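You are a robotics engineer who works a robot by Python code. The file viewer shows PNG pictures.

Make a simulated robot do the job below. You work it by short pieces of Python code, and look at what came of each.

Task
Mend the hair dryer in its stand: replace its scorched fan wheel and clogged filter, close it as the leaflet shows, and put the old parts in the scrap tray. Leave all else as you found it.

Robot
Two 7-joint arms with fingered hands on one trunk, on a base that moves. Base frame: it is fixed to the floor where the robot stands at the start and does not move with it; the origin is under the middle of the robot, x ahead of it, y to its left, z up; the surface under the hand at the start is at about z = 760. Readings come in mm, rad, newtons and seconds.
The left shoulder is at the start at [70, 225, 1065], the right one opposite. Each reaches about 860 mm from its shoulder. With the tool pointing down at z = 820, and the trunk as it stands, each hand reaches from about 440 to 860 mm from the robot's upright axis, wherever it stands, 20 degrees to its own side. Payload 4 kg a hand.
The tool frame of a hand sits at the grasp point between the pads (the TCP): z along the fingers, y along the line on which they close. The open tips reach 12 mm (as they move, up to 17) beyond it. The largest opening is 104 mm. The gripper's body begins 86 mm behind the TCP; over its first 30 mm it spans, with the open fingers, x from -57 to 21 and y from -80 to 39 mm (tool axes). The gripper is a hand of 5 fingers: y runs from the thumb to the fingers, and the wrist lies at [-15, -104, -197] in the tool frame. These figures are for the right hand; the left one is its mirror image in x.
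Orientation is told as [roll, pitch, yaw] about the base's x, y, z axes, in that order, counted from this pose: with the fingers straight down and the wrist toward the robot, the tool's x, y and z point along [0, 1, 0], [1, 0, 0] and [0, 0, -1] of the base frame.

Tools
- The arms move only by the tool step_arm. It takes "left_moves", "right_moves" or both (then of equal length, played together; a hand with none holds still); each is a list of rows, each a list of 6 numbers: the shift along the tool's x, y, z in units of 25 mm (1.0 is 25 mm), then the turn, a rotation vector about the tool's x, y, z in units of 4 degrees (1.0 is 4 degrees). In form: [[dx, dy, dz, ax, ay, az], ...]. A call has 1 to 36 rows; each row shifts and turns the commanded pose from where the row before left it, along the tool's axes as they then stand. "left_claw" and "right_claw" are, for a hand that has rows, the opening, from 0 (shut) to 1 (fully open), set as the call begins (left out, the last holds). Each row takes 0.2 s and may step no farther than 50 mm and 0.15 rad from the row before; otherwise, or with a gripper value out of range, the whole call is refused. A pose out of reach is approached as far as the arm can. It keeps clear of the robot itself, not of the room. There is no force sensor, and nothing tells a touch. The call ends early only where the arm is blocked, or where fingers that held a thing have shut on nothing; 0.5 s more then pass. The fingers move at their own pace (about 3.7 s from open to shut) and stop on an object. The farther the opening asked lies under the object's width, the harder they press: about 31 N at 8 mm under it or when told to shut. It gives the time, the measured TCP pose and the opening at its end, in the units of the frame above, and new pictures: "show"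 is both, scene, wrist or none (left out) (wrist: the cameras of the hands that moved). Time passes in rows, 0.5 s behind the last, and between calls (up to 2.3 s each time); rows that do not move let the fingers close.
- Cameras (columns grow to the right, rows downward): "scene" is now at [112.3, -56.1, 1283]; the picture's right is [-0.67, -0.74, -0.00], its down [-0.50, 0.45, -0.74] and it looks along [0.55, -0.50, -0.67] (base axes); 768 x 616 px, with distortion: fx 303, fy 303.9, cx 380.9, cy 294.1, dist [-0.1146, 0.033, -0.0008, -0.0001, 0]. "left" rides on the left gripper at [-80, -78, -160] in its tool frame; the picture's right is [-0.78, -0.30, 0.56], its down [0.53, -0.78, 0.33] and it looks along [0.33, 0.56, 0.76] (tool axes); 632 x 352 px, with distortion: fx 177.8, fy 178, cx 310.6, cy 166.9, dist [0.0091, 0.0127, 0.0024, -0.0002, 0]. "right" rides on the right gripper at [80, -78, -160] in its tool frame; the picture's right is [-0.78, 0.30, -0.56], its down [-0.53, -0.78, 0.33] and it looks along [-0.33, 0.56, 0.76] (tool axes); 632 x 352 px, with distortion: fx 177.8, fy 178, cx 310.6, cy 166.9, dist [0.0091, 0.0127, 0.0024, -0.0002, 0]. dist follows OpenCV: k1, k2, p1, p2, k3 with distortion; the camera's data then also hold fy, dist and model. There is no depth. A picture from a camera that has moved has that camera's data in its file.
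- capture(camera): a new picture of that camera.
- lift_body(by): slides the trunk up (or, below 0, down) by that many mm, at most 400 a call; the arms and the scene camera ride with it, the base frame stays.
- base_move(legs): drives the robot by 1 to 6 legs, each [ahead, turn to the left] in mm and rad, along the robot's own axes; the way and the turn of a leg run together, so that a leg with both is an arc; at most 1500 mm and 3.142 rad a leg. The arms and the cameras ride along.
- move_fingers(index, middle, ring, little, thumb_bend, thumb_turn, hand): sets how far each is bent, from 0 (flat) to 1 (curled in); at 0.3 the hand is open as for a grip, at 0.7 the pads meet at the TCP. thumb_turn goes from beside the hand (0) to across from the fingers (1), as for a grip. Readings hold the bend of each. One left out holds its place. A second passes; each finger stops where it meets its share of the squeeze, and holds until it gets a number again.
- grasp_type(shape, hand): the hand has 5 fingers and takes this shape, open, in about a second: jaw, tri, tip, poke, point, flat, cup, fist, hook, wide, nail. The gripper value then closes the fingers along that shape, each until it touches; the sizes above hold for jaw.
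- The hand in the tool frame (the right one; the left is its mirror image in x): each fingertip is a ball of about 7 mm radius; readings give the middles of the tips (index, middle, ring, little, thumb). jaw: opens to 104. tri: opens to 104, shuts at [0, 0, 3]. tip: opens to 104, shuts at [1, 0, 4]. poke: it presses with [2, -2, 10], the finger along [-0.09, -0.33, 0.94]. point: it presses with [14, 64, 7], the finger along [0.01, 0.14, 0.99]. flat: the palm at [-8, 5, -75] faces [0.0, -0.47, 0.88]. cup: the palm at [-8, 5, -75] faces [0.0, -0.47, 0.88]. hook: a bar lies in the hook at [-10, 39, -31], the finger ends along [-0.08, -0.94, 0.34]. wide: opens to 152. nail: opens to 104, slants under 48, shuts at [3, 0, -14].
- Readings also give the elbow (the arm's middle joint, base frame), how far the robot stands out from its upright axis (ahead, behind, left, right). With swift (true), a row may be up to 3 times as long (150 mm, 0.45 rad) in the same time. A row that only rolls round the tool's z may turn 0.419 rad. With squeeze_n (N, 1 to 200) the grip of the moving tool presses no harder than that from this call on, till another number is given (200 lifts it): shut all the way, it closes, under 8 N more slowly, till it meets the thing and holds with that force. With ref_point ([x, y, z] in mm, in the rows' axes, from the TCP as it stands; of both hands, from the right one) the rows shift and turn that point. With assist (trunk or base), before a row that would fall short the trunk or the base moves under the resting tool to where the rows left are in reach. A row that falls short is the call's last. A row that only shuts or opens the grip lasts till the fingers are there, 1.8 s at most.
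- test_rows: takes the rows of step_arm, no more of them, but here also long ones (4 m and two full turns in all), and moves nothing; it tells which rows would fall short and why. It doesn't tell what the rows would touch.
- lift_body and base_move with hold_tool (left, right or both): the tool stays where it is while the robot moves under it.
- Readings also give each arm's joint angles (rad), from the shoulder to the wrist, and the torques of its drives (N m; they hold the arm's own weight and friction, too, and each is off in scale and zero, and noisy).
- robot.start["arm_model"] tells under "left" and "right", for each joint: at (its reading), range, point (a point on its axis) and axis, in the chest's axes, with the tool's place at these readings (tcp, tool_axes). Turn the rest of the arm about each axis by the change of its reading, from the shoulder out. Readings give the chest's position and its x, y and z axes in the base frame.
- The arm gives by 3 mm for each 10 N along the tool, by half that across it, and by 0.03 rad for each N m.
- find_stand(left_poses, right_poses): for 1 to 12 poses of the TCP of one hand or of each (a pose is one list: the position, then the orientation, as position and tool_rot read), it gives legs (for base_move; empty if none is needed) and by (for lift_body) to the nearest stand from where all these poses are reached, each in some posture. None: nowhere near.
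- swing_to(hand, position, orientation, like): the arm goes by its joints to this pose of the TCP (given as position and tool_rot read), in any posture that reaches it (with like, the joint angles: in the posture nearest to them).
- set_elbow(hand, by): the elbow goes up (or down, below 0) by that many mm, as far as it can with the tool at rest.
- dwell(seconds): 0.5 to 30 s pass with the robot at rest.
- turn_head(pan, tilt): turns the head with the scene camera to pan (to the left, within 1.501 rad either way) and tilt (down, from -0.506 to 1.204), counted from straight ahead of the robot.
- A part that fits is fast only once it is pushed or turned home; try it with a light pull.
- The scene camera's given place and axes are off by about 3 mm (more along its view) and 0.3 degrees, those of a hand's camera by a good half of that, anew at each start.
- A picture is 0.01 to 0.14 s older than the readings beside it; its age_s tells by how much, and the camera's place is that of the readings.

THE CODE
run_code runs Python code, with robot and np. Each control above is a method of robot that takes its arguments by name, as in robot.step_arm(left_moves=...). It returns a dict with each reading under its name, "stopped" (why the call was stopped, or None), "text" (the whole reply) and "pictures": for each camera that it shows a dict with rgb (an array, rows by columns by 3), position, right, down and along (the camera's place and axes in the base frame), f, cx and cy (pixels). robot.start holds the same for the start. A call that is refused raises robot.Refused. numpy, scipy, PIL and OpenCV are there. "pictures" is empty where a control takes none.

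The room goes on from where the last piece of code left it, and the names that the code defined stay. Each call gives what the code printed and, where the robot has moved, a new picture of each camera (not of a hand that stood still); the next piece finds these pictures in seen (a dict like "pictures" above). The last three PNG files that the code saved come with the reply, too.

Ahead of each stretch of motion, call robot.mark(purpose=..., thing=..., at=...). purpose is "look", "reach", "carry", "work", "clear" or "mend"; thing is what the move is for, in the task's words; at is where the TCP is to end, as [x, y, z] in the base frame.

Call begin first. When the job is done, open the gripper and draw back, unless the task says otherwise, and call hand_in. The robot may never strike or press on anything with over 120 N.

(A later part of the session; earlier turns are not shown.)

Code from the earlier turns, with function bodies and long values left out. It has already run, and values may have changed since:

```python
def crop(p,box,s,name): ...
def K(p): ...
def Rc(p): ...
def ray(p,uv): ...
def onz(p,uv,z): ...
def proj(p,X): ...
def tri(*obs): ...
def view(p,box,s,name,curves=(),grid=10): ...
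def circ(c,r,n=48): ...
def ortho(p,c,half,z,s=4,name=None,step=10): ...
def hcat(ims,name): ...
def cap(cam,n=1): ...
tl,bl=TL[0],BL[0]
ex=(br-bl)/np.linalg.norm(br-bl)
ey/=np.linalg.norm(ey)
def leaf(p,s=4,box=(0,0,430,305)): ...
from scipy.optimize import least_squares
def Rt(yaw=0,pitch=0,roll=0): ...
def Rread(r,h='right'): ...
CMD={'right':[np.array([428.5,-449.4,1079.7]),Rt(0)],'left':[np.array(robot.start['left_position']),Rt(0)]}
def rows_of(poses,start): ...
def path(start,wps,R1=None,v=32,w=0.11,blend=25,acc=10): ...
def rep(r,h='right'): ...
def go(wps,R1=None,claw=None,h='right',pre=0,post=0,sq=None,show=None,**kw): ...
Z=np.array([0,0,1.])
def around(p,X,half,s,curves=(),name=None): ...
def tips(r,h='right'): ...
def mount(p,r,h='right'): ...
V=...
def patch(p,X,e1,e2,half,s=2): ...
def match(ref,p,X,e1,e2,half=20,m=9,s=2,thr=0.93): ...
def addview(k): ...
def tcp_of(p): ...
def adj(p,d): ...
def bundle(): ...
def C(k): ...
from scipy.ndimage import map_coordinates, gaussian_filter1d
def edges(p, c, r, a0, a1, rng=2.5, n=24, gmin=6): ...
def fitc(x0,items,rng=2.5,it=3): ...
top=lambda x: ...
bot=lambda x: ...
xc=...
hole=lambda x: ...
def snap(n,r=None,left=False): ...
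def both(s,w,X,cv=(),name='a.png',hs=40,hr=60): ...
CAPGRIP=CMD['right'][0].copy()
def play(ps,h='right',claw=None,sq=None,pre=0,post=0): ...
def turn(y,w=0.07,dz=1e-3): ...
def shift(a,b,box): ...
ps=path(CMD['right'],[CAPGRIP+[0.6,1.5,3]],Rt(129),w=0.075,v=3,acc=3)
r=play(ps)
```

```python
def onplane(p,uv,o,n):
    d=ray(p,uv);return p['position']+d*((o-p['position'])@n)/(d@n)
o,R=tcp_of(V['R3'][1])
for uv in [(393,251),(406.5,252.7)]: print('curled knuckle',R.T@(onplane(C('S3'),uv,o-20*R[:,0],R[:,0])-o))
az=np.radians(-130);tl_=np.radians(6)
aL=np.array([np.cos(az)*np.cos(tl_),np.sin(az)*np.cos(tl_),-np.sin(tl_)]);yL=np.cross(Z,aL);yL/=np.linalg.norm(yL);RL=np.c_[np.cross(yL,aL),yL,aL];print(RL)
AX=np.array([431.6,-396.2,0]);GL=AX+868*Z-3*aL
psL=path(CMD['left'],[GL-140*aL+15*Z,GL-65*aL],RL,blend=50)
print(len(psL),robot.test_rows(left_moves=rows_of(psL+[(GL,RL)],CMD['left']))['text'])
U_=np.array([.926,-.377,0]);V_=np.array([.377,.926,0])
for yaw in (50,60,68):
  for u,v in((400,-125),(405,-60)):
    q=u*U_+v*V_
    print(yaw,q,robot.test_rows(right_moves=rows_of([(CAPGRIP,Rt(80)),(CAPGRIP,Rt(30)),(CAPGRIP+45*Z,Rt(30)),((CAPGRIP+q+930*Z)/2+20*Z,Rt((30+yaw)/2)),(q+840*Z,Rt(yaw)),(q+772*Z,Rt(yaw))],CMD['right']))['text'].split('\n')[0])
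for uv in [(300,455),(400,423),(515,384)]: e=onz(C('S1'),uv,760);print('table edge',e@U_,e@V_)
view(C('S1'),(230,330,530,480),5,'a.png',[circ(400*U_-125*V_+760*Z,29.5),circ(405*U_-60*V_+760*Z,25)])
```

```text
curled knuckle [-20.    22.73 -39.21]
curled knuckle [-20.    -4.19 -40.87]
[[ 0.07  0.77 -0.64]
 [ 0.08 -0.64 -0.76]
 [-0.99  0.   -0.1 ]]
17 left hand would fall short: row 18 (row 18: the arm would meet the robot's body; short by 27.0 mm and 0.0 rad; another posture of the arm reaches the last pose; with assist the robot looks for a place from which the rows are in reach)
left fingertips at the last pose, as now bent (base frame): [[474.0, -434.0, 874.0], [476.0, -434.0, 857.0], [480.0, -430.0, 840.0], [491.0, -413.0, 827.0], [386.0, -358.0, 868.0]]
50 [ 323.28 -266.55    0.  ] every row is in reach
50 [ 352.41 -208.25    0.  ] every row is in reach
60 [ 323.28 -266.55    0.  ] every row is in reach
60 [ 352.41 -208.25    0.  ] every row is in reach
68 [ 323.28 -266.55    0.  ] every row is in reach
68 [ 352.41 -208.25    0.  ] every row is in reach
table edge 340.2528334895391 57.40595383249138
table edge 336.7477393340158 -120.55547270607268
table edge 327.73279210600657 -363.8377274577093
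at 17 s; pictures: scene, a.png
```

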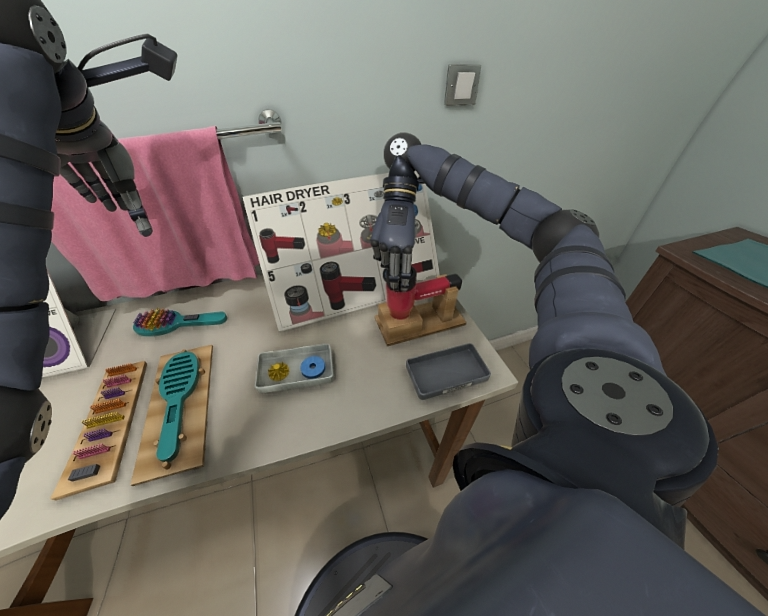

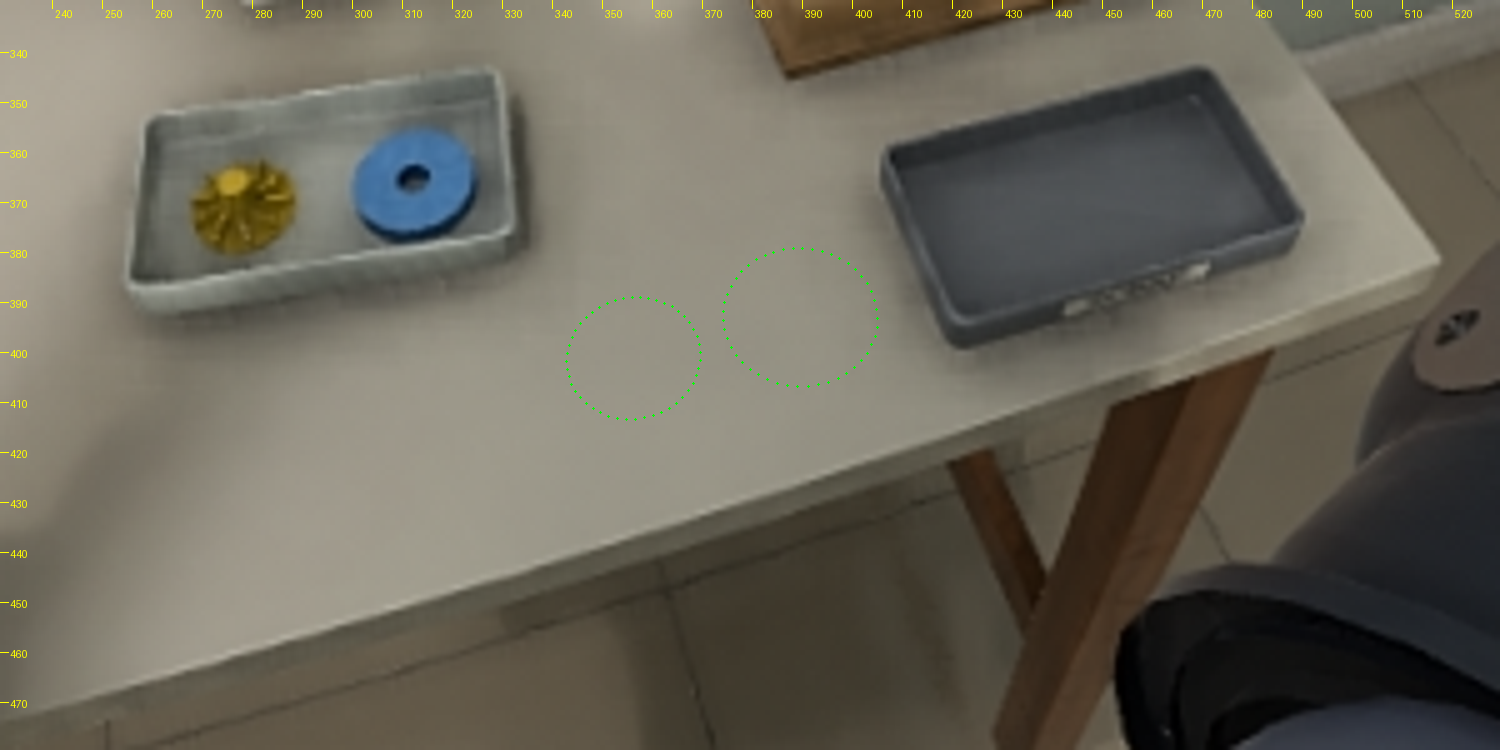

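```python
def leftpose(azd,tilt,z):
    az,t=np.radians([azd,tilt]);a=np.array([np.cos(az)*np.cos(t),np.sin(az)*np.cos(t),-np.sin(t)]);y=np.cross(Z,a);y/=np.linalg.norm(y)
    return AX+z*Z-3*a,np.c_[np.cross(y,a),y,a]
def spin(n,p0,p1,y0,y1):
    i=np.arange(n);st=np.minimum(np.minimum(i+1,n-i),3.);u=np.cumsum(st)/st.sum()
    return [(p0+(p1-p0)*min(1,3*x),Rt(y0+(y1-y0)*x)) for x in u]
for azd,tilt,z in((-130,6,868),(-130,0,860),(-115,6,868),(-100,6,868),(-85,6,868)):
    G,R=leftpose(azd,tilt,z);a=R[:,2]
    pl=path(CMD['left'],[G-140*a+15*Z,G-65*a],R,blend=50);pr=spin(len(pl),CMD['right'][0],CAPGRIP,129,30)
    pl+=[(G-d*a,R) for d in(50,40,30,20,10,0)];pr+=[pr[-1]]*6
    print(azd,tilt,z,len(pl),robot.test_rows(left_moves=rows_of(pl,CMD['left']),right_moves=rows_of(pr,CMD['right']))['text'].split('fingertips')[0])
```

```text
-130 6 868 23 left hand would fall short: row 21 (row 21: the arm would meet the robot's body; short by 5.0 mm and 0.0 rad; another posture of the arm reaches the last pose; with assist the robot looks for a place from which the rows are in reach)
left 
-130 0 860 24 left hand would fall short: row 20, 23, 24 (row 20: the arm would meet the robot's body; short by 10.0 mm and 0.0 rad; the last pose is in reach with the trunk moved by -100.0 mm; with assist the robot looks for a place from which the rows are in reach)
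left 
-115 6 868 23 every row is in reach
left 
-100 6 868 22 every row is in reach
left 
-85 6 868 22 left hand would fall short: row 21 (row 21: the arm would meet the robot's body; short by 10.0 mm and 0.0 rad; the last pose is in reach with the trunk moved by -50.0 mm; with assist the robot looks for a place from which the rows are in reach)
left
at 17 s; pictures: scene
```

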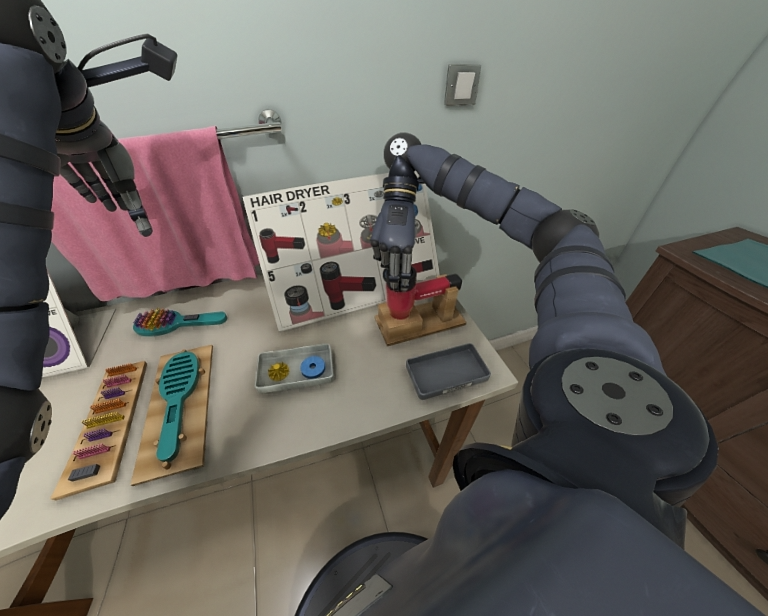

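```python
for azd,tilt,z in((-130,10,868),(-125,10,868),(-125,6,868),(-120,6,868),(-120,10,868)):
    G,R=leftpose(azd,tilt,z);a=R[:,2]
    pl=path(CMD['left'],[G-140*a+15*Z,G-65*a],R,blend=50);pr=spin(len(pl),CMD['right'][0],CAPGRIP,129,30)
    pl+=[(G-d*a,R) for d in(55,42,30,18,8,0)];pr+=[pr[-1]]*6
    Wl=G+R@[15,-104,-197]
    print(azd,tilt,z,len(pl),'wrist uvz',Wl@U_,Wl@V_,Wl[2],robot.test_rows(left_moves=rows_of(pl,CMD['left']),right_moves=rows_of(pr,CMD['right']))['text'].split('fingertips')[0])
```

```text
-130 10 868 23 wrist uvz 511.20504999133266 17.62479151071475 887.957519238203 left hand would fall short: row 23 (row 23: the arm would meet the robot's body; short by 7.0 mm and 0.0 rad; another posture of the arm reaches the last pose; with assist the robot looks for a place from which the rows are in reach)
left 
-125 10 868 22 wrist uvz 492.0184660602855 13.484228521286205 887.957519238203 every row is in reach
left 
-125 6 868 23 wrist uvz 492.21988752433106 14.367404887419099 873.9878642230066 every row is in reach
left 
-120 6 868 23 wrist uvz 473.3894478188177 8.584571301527653 873.9878642230066 every row is in reach
left 
-120 10 868 22 wrist uvz 473.26576671642107 7.687200650801936 887.957519238203 every row is in reach
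left
at 17 s; pictures: scene
```

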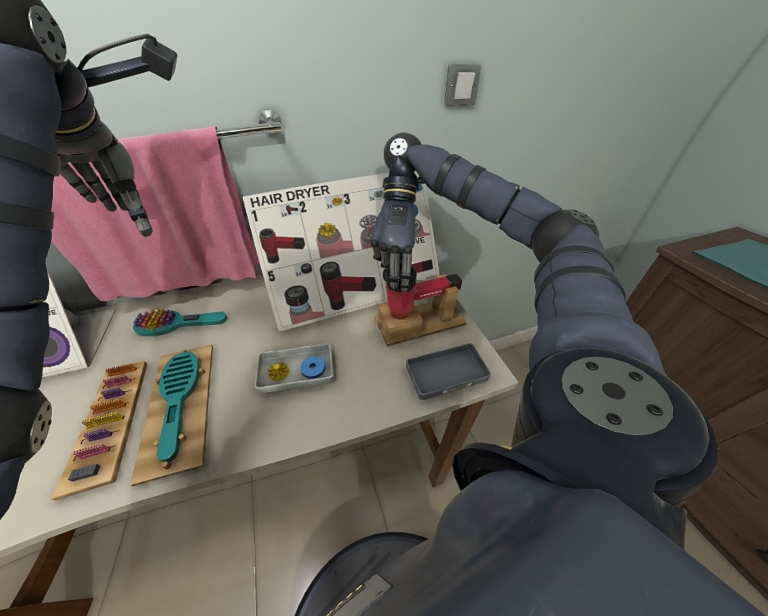

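```python
GL,RL=leftpose(-125,7,868);aL=RL[:,2]
pl=path(CMD['left'],[GL-140*aL+15*Z-12*U_,GL-65*aL],RL,blend=50,v=30);pr=spin(len(pl),CMD['right'][0],CAPGRIP+[0.3,0.3,0],129,30)
HL=np.array([[x,y,z] for x in(-24,58) for y,z in((70,11),(70,-80),(-68,11),(-80,-116),(39,-116))])
nL=np.cross(ey,ex);nL*=-np.sign(nL@U_)
cl=min(((p+HL@R.T-tl)@nL).min() for p,R in pl);print(len(pl),'leaflet clearance',cl,'max turn',np.abs(np.array(rows_of(pr,CMD['right']))[:,5]).max()*4)
t=robot.test_rows(left_moves=rows_of(pl+[(GL-d*aL,RL) for d in(55,42,30,18,8,0)],CMD['left']),right_moves=rows_of(pr+[pr[-1]]*6,CMD['right']))['text'];print(t[:200])
if cl>12 and t.startswith('every'):
    robot.mark(purpose='reach',thing='hair dryer (hold its barrel with the left hand)',at=[float(x) for x in GL])
    robot.grasp_type(shape='tri',hand='left')
    r=robot.step_arm(left_moves=rows_of(pl,CMD['left']),right_moves=rows_of(pr,CMD['right']),left_claw=0.8)
    CMD['left']=list(pl[-1]);CMD['right']=list(pr[-1]);rep(r);rep(r,'left')
    s,w=snap(12,r,True)
    hcat([around(s,AX+880*Z-40*aL,70,6,[tips(r,'left')]),around(C('L12'),AX+880*Z,70,6,[circ(*top(xc)),circ(*bot(xc)),tips(r,'left')])],'a.png')
```

```text
17 leaflet clearance 12.908322788793734 max turn 6.60000000000002
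every row is in reach
left fingertips at the last pose, as now bent (base frame): [[477.0, -431.0, 874.0], [479.0, -430.0, 857.0], [483.0, -426.0, 840.0], [493.0, -407.0, 828.0], [383.0, -362.0, 868.0
t 21.3 stop None pos [ 432.3 -395.6  911.2] err [1.   0.45 0.2 ] roterr deg [0.28 0.09 0.25] w 48.8
 tips [[8.9, 32.3, 3.5], [-8.1, 33.1, 4.7], [-25.4, -4.2, -65.6], [-36.1, -4.7, -71.4], [-1.5, -35.3, 3.2]] bend [0.5, 0.5, 1.0, 1.0, 0.53, 1.0]
 q [1.241, 1.684, -1.127, 2.044, 1.77, -1.019, -0.185] tq [5.35, 4.16, 6.01, -0.49, 0.39, 0.22, 0.2] elbow [57.0, -555.0, 1079.2] chest [0.3, -0.7, 1066.2]
t 21.3 stop None pos [ 467.8 -341.6  874.9] err [-2.51 -0.69 -1.39] roterr deg [-0.04 -0.11  0.22] w 83.4
 tips [[-8.3, 49.6, 3.8], [9.2, 49.1, 4.4], [25.4, -6.9, -54.8], [35.8, -7.9, -62.1], [0.1, -50.5, 3.0]] bend [0.38, 0.38, 0.95, 0.96, 0.38, 0.98]
 q [0.894, -0.206, -1.101, 1.031, 1.92, -0.531, 0.265] tq [16.95, -7.05, 4.25, 6.93, 0.57, 0.59, 0.1] elbow [324.3, 141.6, 874.0] chest [0.3, -0.7, 1066.2]
settled tcp [ 433.11 -396.21  911.71] err [ 1.81 -0.16  0.71] rot [0.18 0.1  0.28]
at 21 s; pictures: scene, right, left, a.png
```

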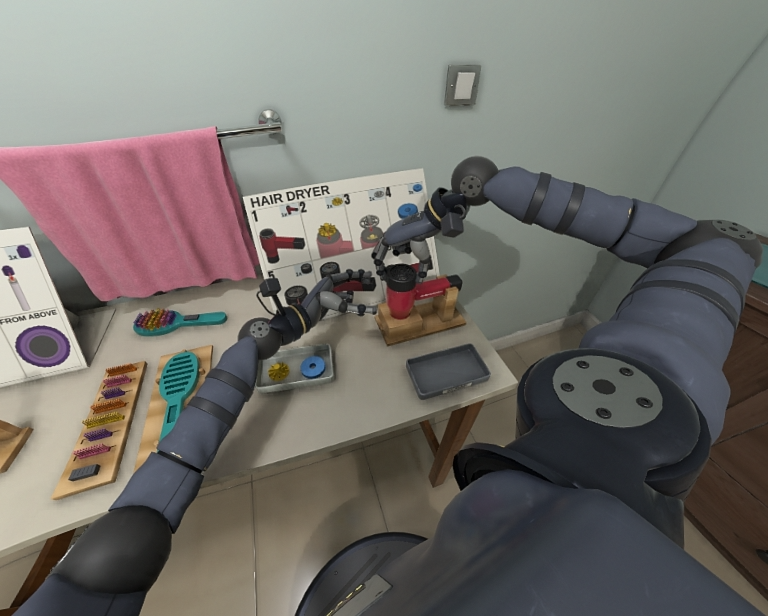

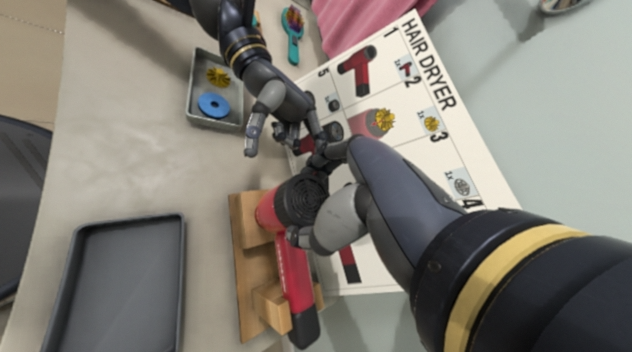

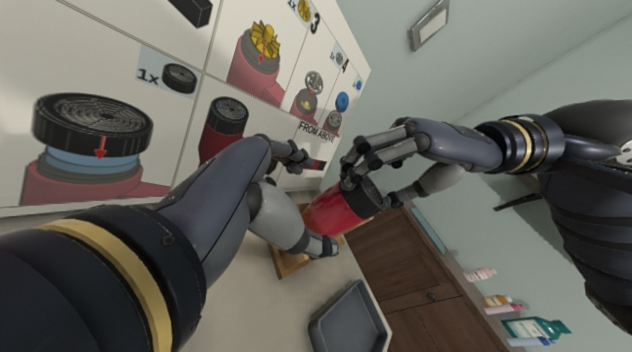

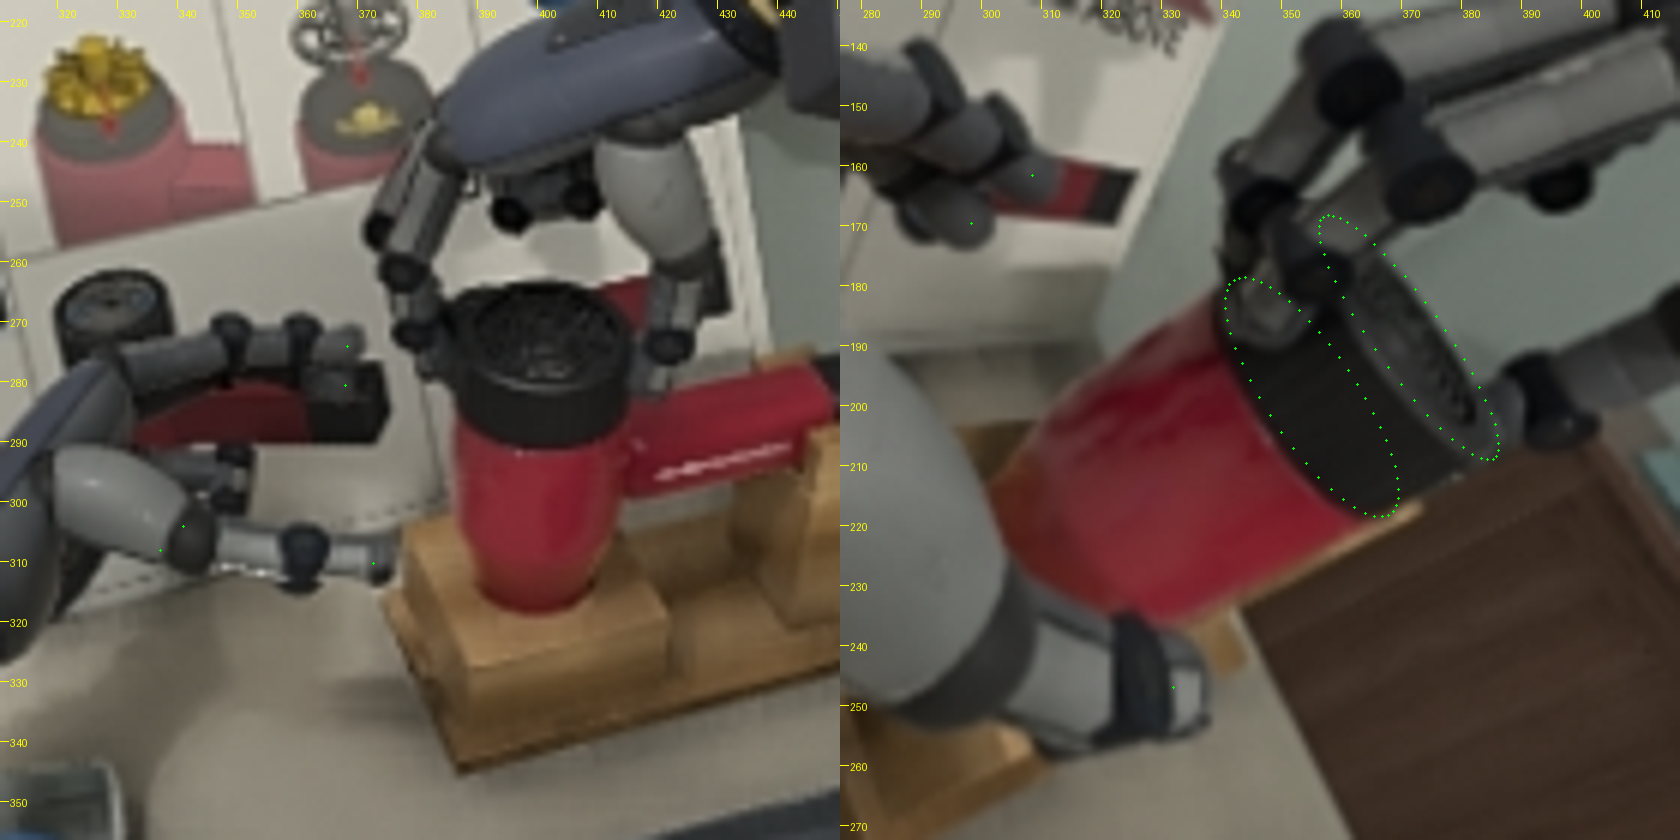

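```python
pl=path(CMD['left'],[GL],v=14,acc=7)
t=robot.test_rows(left_moves=rows_of(pl,CMD['left']))['text'];print(t[:250])
if t.startswith('every'):
    r=play(pl,'left',claw=0.72)
    if r['stopped'] is None and np.linalg.norm(np.array(r['left_position'])-GL)<4:
        r=go(None,h='left',claw=0.40,post=1,sq=30)
    s,w=snap(13,r,True)
    hcat([around(s,AX+880*Z,50,6,[tips(r,'left')]),around(w,AX+880*Z,60,5,[tips(r,'left')]),around(C('L13'),AX+880*Z,60,5,[circ(*top(xc)),circ(*bot(xc)),tips(r,'left')])],'a.png')
leaf(C('L12'),5,(80,30,420,290)).save('b.png')
```

```text
every row is in reach
left fingertips at the last pose, as now bent (base frame): [[469.0, -426.0, 876.0], [471.0, -425.0, 859.0], [459.0, -343.0, 850.0], [463.0, -336.0, 840.0], [389.0, -368.0, 868.0]]
6 rows
t 23.1 stop None pos [ 431.7 -395.3  867.6] err [-1.61 -1.54 -0.77] roterr deg [ 0.06 -0.18  0.22] w 75.8
 tips [[-8.0, 44.2, 4.3], [9.1, 42.9, 4.3], [25.4, -6.9, -54.8], [36.6, -8.8, -62.8], [0.3, -45.4, 2.5]] bend [0.41, 0.41, 0.95, 0.96, 0.4, 0.99]
 q [0.991, -0.298, -1.354, 0.951, 2.26, -0.337, 0.113] tq [16.69, -7.31, 5.3, 6.12, 0.38, 0.38, 0.09] elbow [331.6, 107.8, 898.5] chest [0.4, -0.8, 1065.4]
1 rows
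t 24.4 stop None pos [ 432.1 -395.1  867.6] err [-1.21 -1.34 -0.77] roterr deg [ 0.06 -0.18  0.22] w 47.1
 tips [[-8.9, 32.5, 3.9], [9.0, 34.1, 3.9], [24.8, -6.6, -61.2], [35.6, -8.1, -66.3], [-0.1, -34.5, 2.6]] bend [0.5, 0.5, 0.99, 0.99, 0.55, 1.0]
 q [0.993, -0.298, -1.354, 0.951, 2.26, -0.339, 0.113] tq [15.63, -8.68, 5.48, 5.58, 0.5, 0.13, -0.01] elbow [332.4, 110.5, 899.2] chest [0.5, -0.8, 1065.4]
settled tcp [ 433.17 -396.39  911.61] err [ 1.87 -0.34  0.61] rot [0.19 0.1  0.38]
at 24 s; pictures: scene, left, a.png, b.png
```

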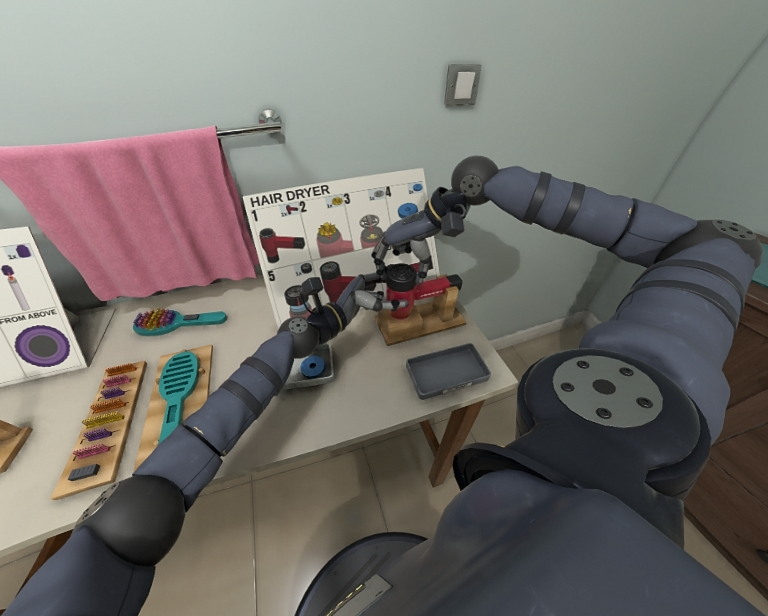

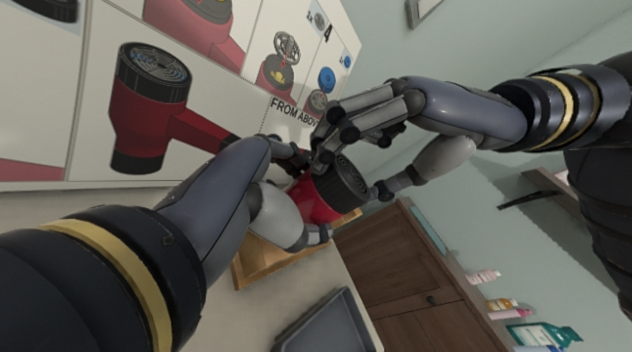

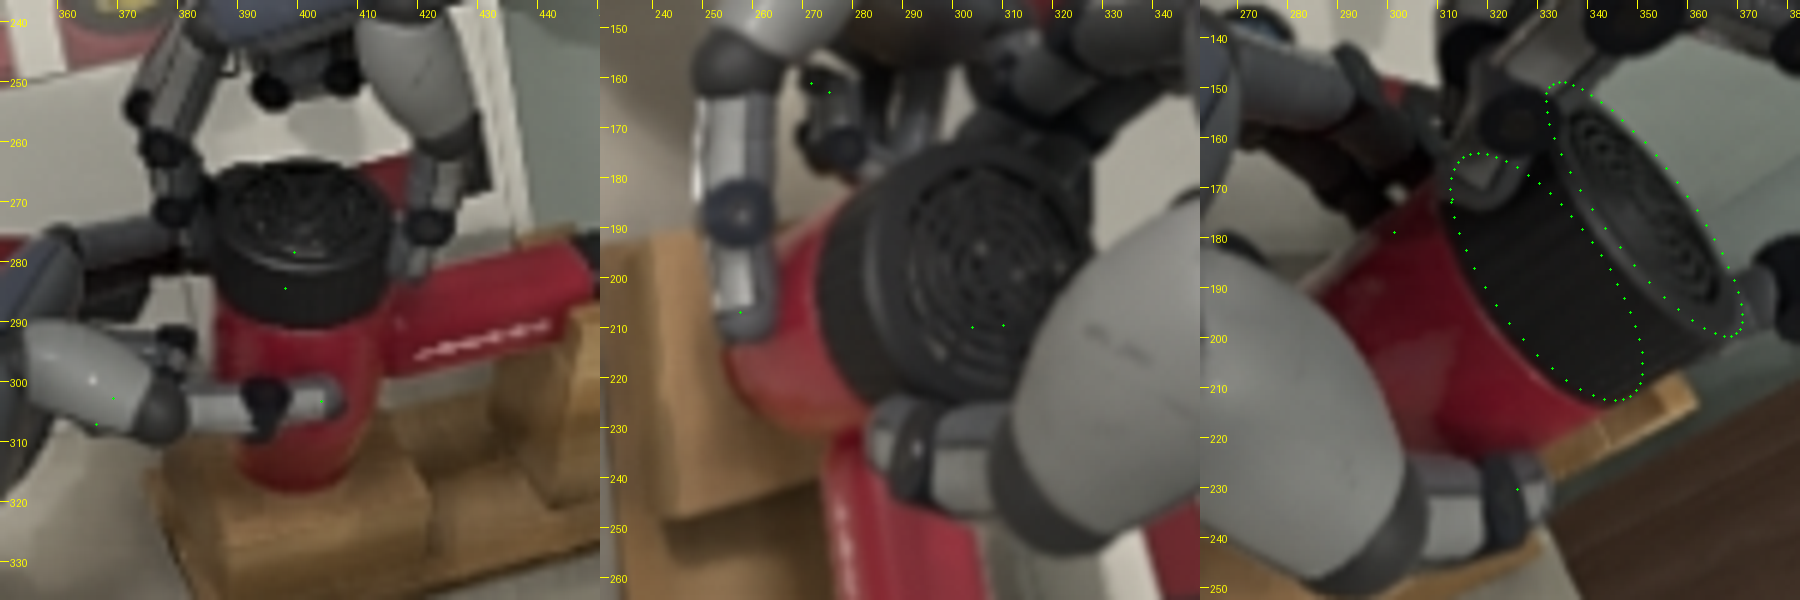

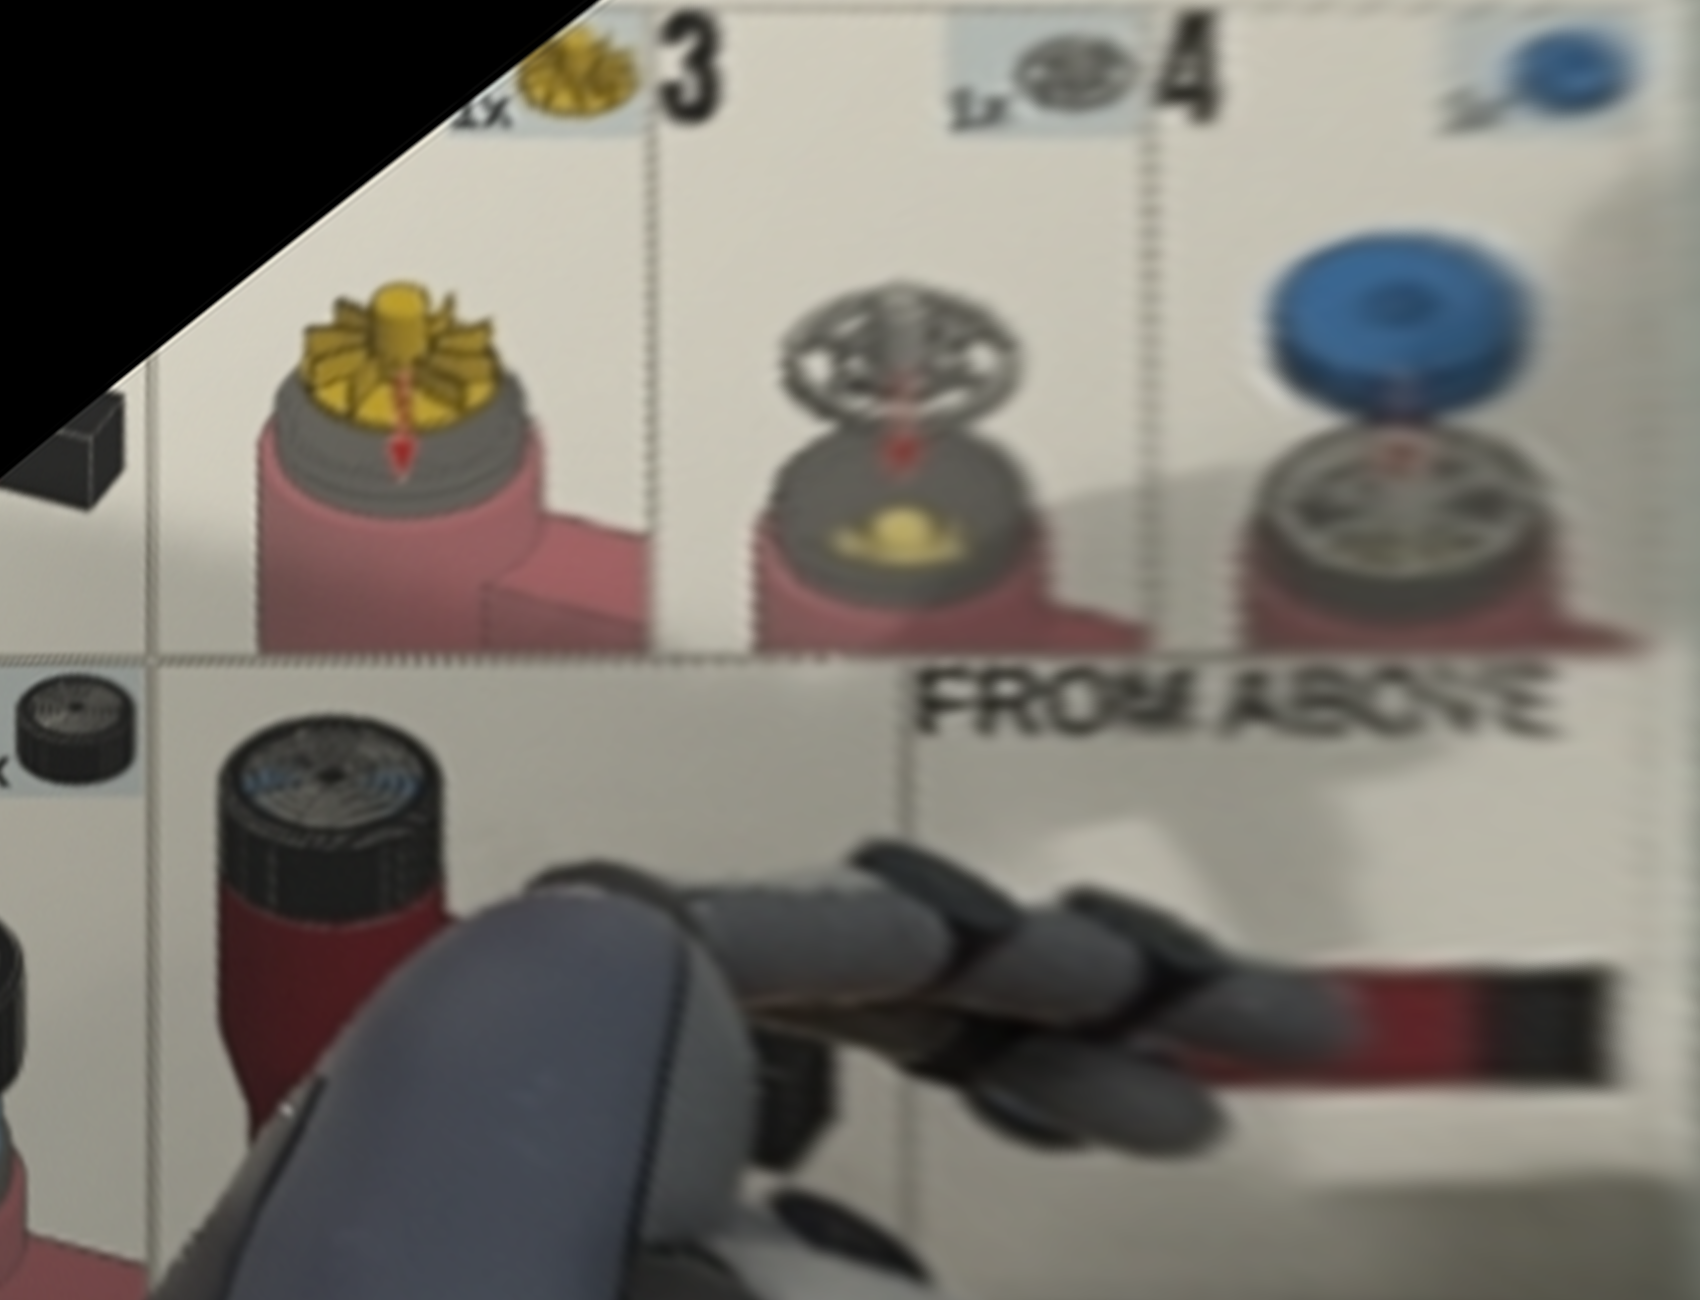

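```python
def two(dl,dr,n,nl=None):
    nl=nl or n
    pl=[(CMD['left'][0]+np.array(dl)*min(1,(i+1)/nl),CMD['left'][1]) for i in range(n)]
    pr=[(CMD['right'][0]+np.array(dr)*(i+1)/n,CMD['right'][1]) for i in range(n)]
    r=robot.step_arm(left_moves=rows_of(pl,CMD['left']),right_moves=rows_of(pr,CMD['right']))
    CMD['left']=list(pl[-1]);CMD['right']=list(pr[-1]);rep(r);rep(r,'left');return r
def three(n,X,cv=(),name='a.png',hs=36,hr=50,hl=55): hcat([around(C('S%d'%n),X,hs,320/hs,cv),around(C('R%d'%n),X,hr,320/hr,cv),around(C('L%d'%n),X,hl,320/hl,cv)],name)
robot.mark(purpose='work',thing='end cap of the hair dryer',at=[431,-396,923])
r=two([0,0,-4],[0.5,0,12],8,4)
snap(14,r,True);three(14,AX+895*Z,[circ(*bot(xc))])
print(shift('S13','S14',(418,293,430,302)))
```

```text
t 26.3 stop None pos [ 431.9 -397.4  916.5] err [ 0.1  -1.35 -6.5 ] roterr deg [0.1  0.39 0.42] w 47.9
 tips [[8.6, 32.8, 3.7], [-8.4, 32.4, 3.9], [-25.4, -4.2, -65.6], [-36.1, -4.7, -71.4], [0.1, -34.3, 2.6]] bend [0.5, 0.51, 1.0, 1.0, 0.55, 1.0]
 q [1.246, 1.681, -1.115, 2.042, 1.775, -1.042, -0.182] tq [11.89, 3.92, 12.66, -0.53, 1.07, 2.34, 0.45] elbow [55.0, -552.6, 1080.0] chest [0.4, -0.8, 1065.7]
t 26.3 stop None pos [ 432.6 -396.1  870.5] err [-0.71 -2.34  6.13] roterr deg [-0.47 -0.23  0.22] w 48.3
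 tips [[-8.9, 32.5, 3.9], [8.9, 33.2, 4.4], [24.8, -5.1, -65.8], [37.0, -5.7, -71.3], [-2.0, -35.8, 3.3]] bend [0.5, 0.5, 1.0, 1.0, 0.55, 0.99]
 q [1.0, -0.297, -1.374, 0.948, 2.337, -0.33, 0.054] tq [11.53, -4.05, 2.46, 1.84, -0.62, -0.25, -0.32] elbow [334.2, 110.2, 903.2] chest [0.4, -0.8, 1065.7]
settled tcp [ 431.67 -396.49  916.03] err [-0.13 -0.44 -6.97] rot [0.15 0.36 0.44]
[-1.46 -0.04]
at 26 s; pictures: scene, right, a.png
```

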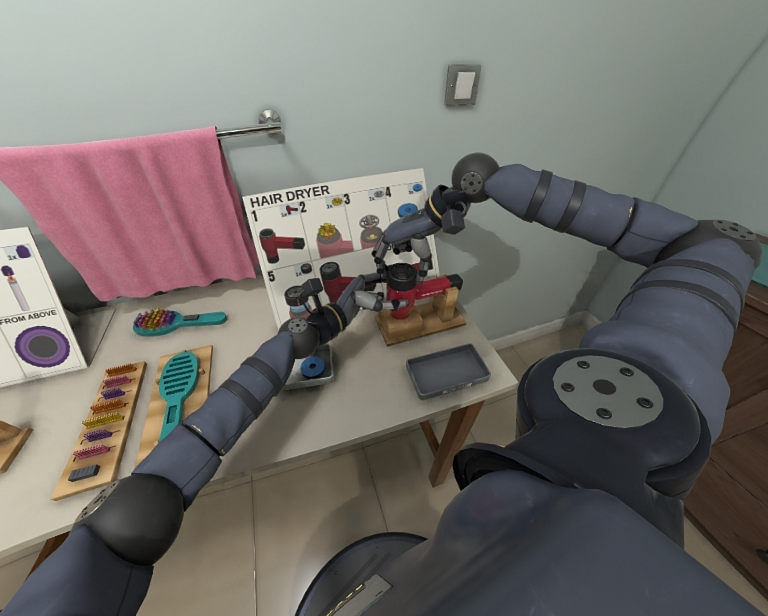

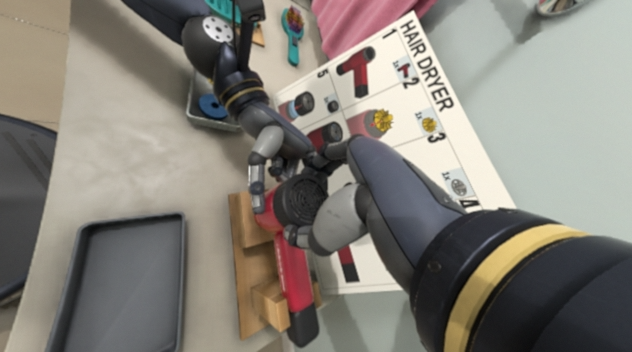

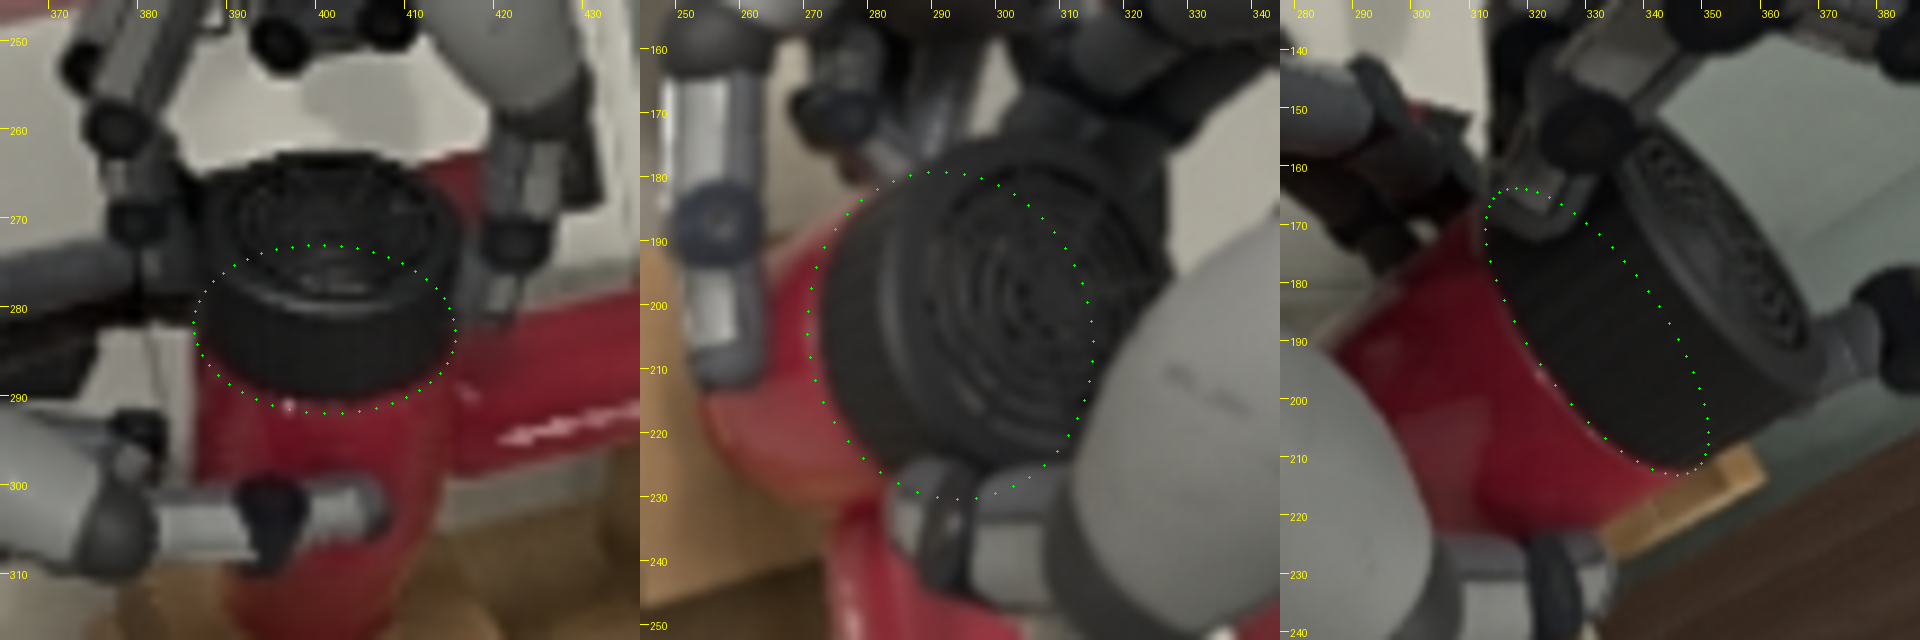

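```python
r=two([0,0,-5],[0,0,1.5],5)
snap(15,r,True);three(15,AX+895*Z,[circ(*bot(xc))])
```

```text
t 27.7 stop None pos [ 433.3 -395.   918.6] err [ 1.5   1.05 -5.9 ] roterr deg [0.2  0.11 0.02] w 47.8
 tips [[9.3, 32.2, 3.7], [-8.8, 31.3, 4.8], [-25.4, -4.2, -65.6], [-36.1, -4.7, -71.4], [-1.4, -34.9, 2.9]] bend [0.5, 0.5, 1.0, 1.0, 0.51, 1.0]
 q [1.25, 1.681, -1.108, 2.044, 1.773, -1.045, -0.171] tq [12.16, 4.14, 12.46, -0.74, 0.91, 2.44, 0.23] elbow [55.0, -552.6, 1080.0] chest [0.2, -0.5, 1065.7]
t 27.7 stop None pos [ 432.3 -394.9  864.9] err [-1.01 -1.14  5.53] roterr deg [-0.5  -0.07  0.16] w 47.9
 tips [[-9.7, 32.9, 4.1], [8.7, 34.6, 3.7], [24.8, -5.1, -65.8], [37.0, -5.7, -71.3], [-2.0, -35.8, 3.3]] bend [0.5, 0.5, 1.0, 1.0, 0.55, 0.99]
 q [0.99, -0.3, -1.363, 0.937, 2.335, -0.339, 0.042] tq [11.17, -3.99, 1.04, 1.32, -0.83, -0.38, -0.4] elbow [331.4, 111.2, 897.6] chest [0.2, -0.5, 1065.7]
settled tcp [ 434.12 -393.31  919.78] err [ 2.32  2.74 -4.72] rot [0.35 0.07 0.13]
at 28 s; pictures: scene, right, left, a.png
```

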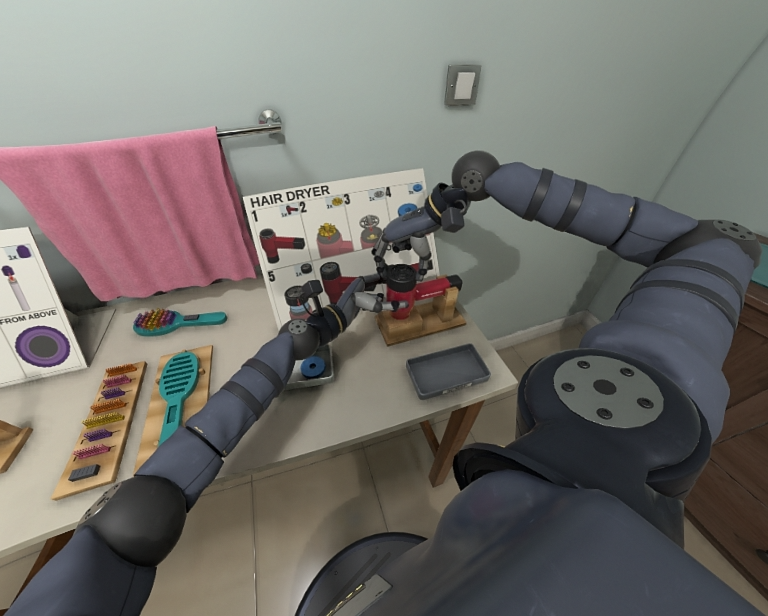

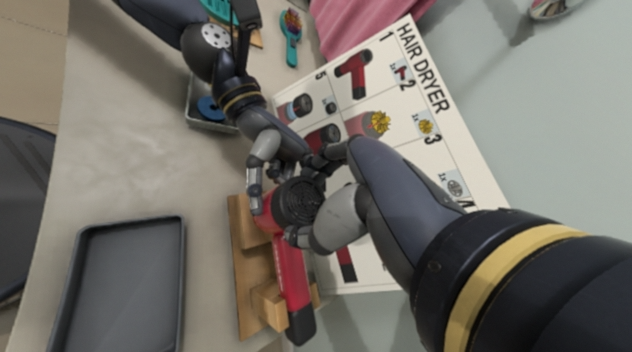

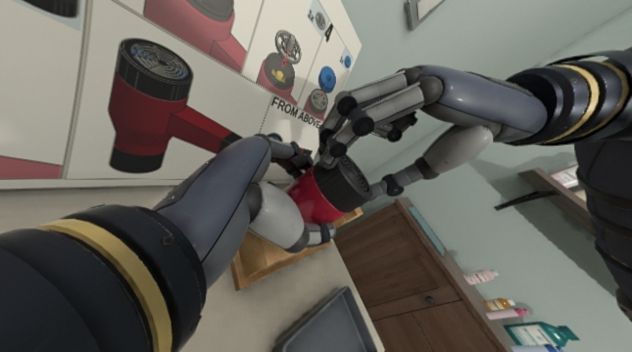

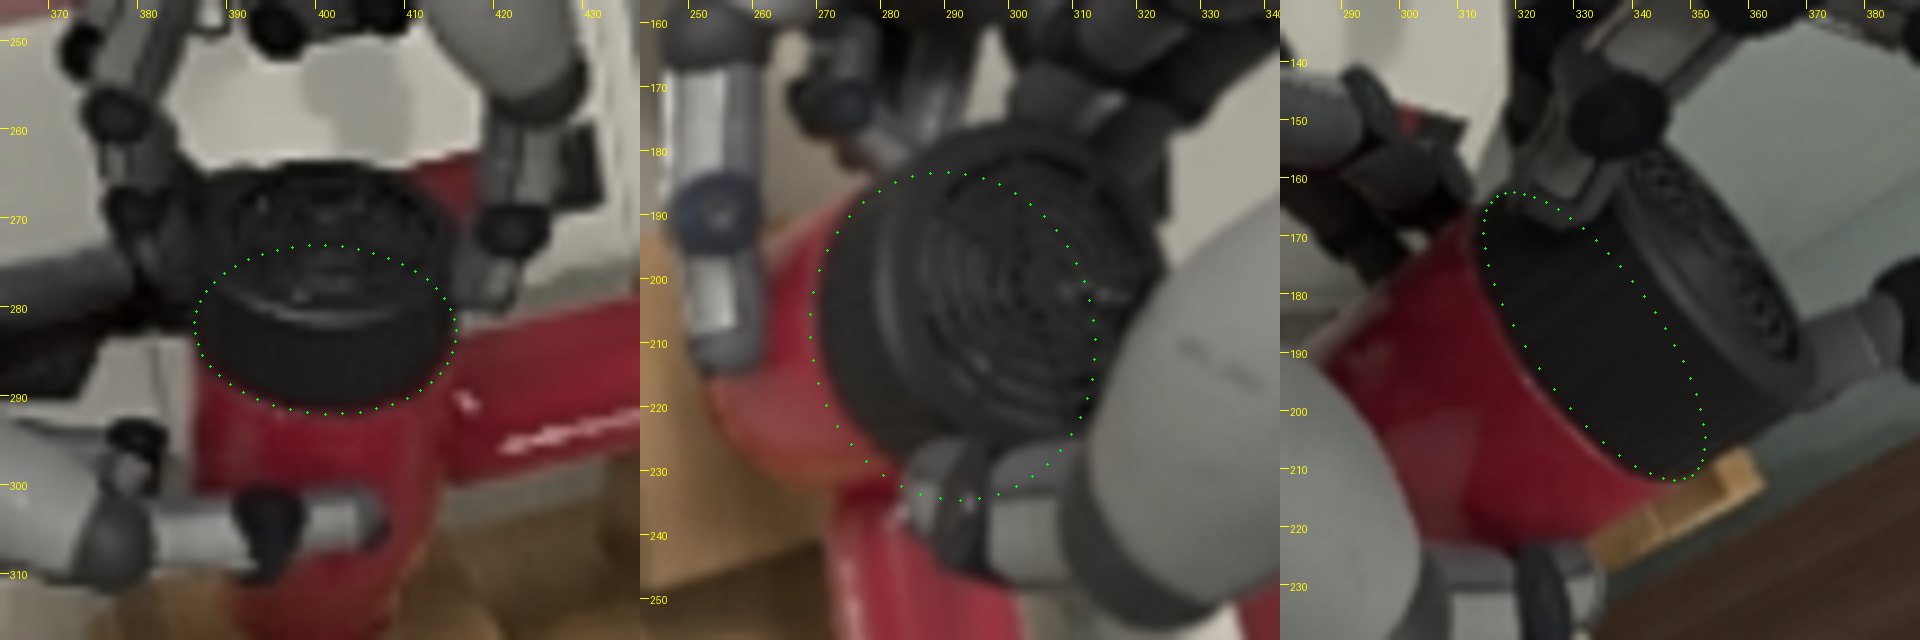

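```python
def two(dl,dr,n,nl=None,**kw):
    nl=nl or n
    pl=[(CMD['left'][0]+np.array(dl)*min(1,(i+1)/nl),CMD['left'][1]) for i in range(n)]
    pr=[(CMD['right'][0]+np.array(dr)*(i+1)/n,CMD['right'][1]) for i in range(n)]
    r=robot.step_arm(left_moves=rows_of(pl,CMD['left']),right_moves=rows_of(pr,CMD['right']),**kw)
    CMD['left']=list(pl[-1]);CMD['right']=list(pr[-1]);rep(r);rep(r,'left');return r
robot.mark(purpose='mend',thing='end cap of the hair dryer (grip it anew after the slip)',at=[432,-396,907])
r=two([-0.5,-0.5,4],[0,0,-17.5],6,3,right_claw=0.66)
r=two([0,0,0],[0,0,0],1,left_claw=0.,right_claw=0.,squeeze_n=200)
snap(16,r,True);three(16,AX+895*Z,[circ(*bot(xc))])
```

```text
t 29.3 stop None pos [ 431.4 -394.   908.1] err [-0.4   2.05  1.1 ] roterr deg [0.05 0.03 0.02] w 68.8
 tips [[8.7, 40.7, 4.1], [-9.3, 41.5, 3.3], [-24.8, -7.0, -56.6], [-36.9, -8.1, -61.3], [-0.2, -42.1, 3.1]] bend [0.44, 0.43, 0.95, 0.96, 0.44, 0.99]
 q [1.225, 1.686, -1.131, 2.051, 1.758, -1.004, -0.176] tq [5.36, 4.54, 6.13, -0.03, 0.05, 0.69, 0.01] elbow [56.5, -554.6, 1081.5] chest [-1.3, 0.5, 1065.9]
t 29.3 stop None pos [ 433.3 -394.3  866.3] err [ 0.49 -0.04  2.93] roterr deg [-0.24  0.1   0.45] w 47.8
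 tips [[-9.7, 32.9, 4.1], [8.7, 34.6, 3.7], [24.8, -5.1, -65.8], [37.0, -5.7, -71.3], [-1.0, -35.3, 3.1]] bend [0.5, 0.5, 1.0, 1.0, 0.55, 1.0]
 q [0.998, -0.298, -1.377, 0.944, 2.332, -0.326, 0.063] tq [13.33, -6.05, 3.19, 3.9, -0.26, -0.29, -0.29] elbow [332.2, 106.3, 901.3] chest [-1.3, 0.5, 1065.9]
t 30.8 stop None pos [ 431.8 -395.   908. ] err [0.   1.05 1.  ] roterr deg [0.   0.   0.08] w 44.6
 tips [[10.3, 30.1, 4.3], [-9.3, 32.4, 3.6], [-24.9, -6.7, -61.3], [-36.2, -8.3, -67.1], [0.7, -34.7, 2.8]] bend [0.51, 0.51, 0.99, 1.0, 0.55, 1.0]
 q [1.227, 1.686, -1.129, 2.047, 1.761, -1.005, -0.18] tq [5.82, 3.66, 7.16, -0.18, 0.02, 0.85, 0.05] elbow [56.5, -554.6, 1081.5] chest [-1.4, 0.3, 1065.9]
t 30.8 stop None pos [ 433.4 -394.3  866.1] err [ 0.59 -0.04  2.73] roterr deg [-0.28  0.34  0.16] w 46.1
 tips [[-8.5, 32.2, 4.0], [7.1, 33.8, 4.3], [24.8, -5.1, -65.8], [37.0, -5.7, -71.3], [-0.9, -34.2, 3.0]] bend [0.5, 0.5, 1.0, 1.0, 0.55, 1.0]
 q [0.995, -0.3, -1.37, 0.935, 2.334, -0.337, 0.058] tq [13.54, -6.49, 2.91, 4.52, -0.25, -0.26, -0.31] elbow [332.2, 106.3, 901.3] chest [-1.4, 0.3, 1065.9]
settled tcp [ 432.05 -395.58  907.73] err [0.25 0.47 0.73] rot [0.08 0.12 0.07]
at 31 s; pictures: scene, right, a.png
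```

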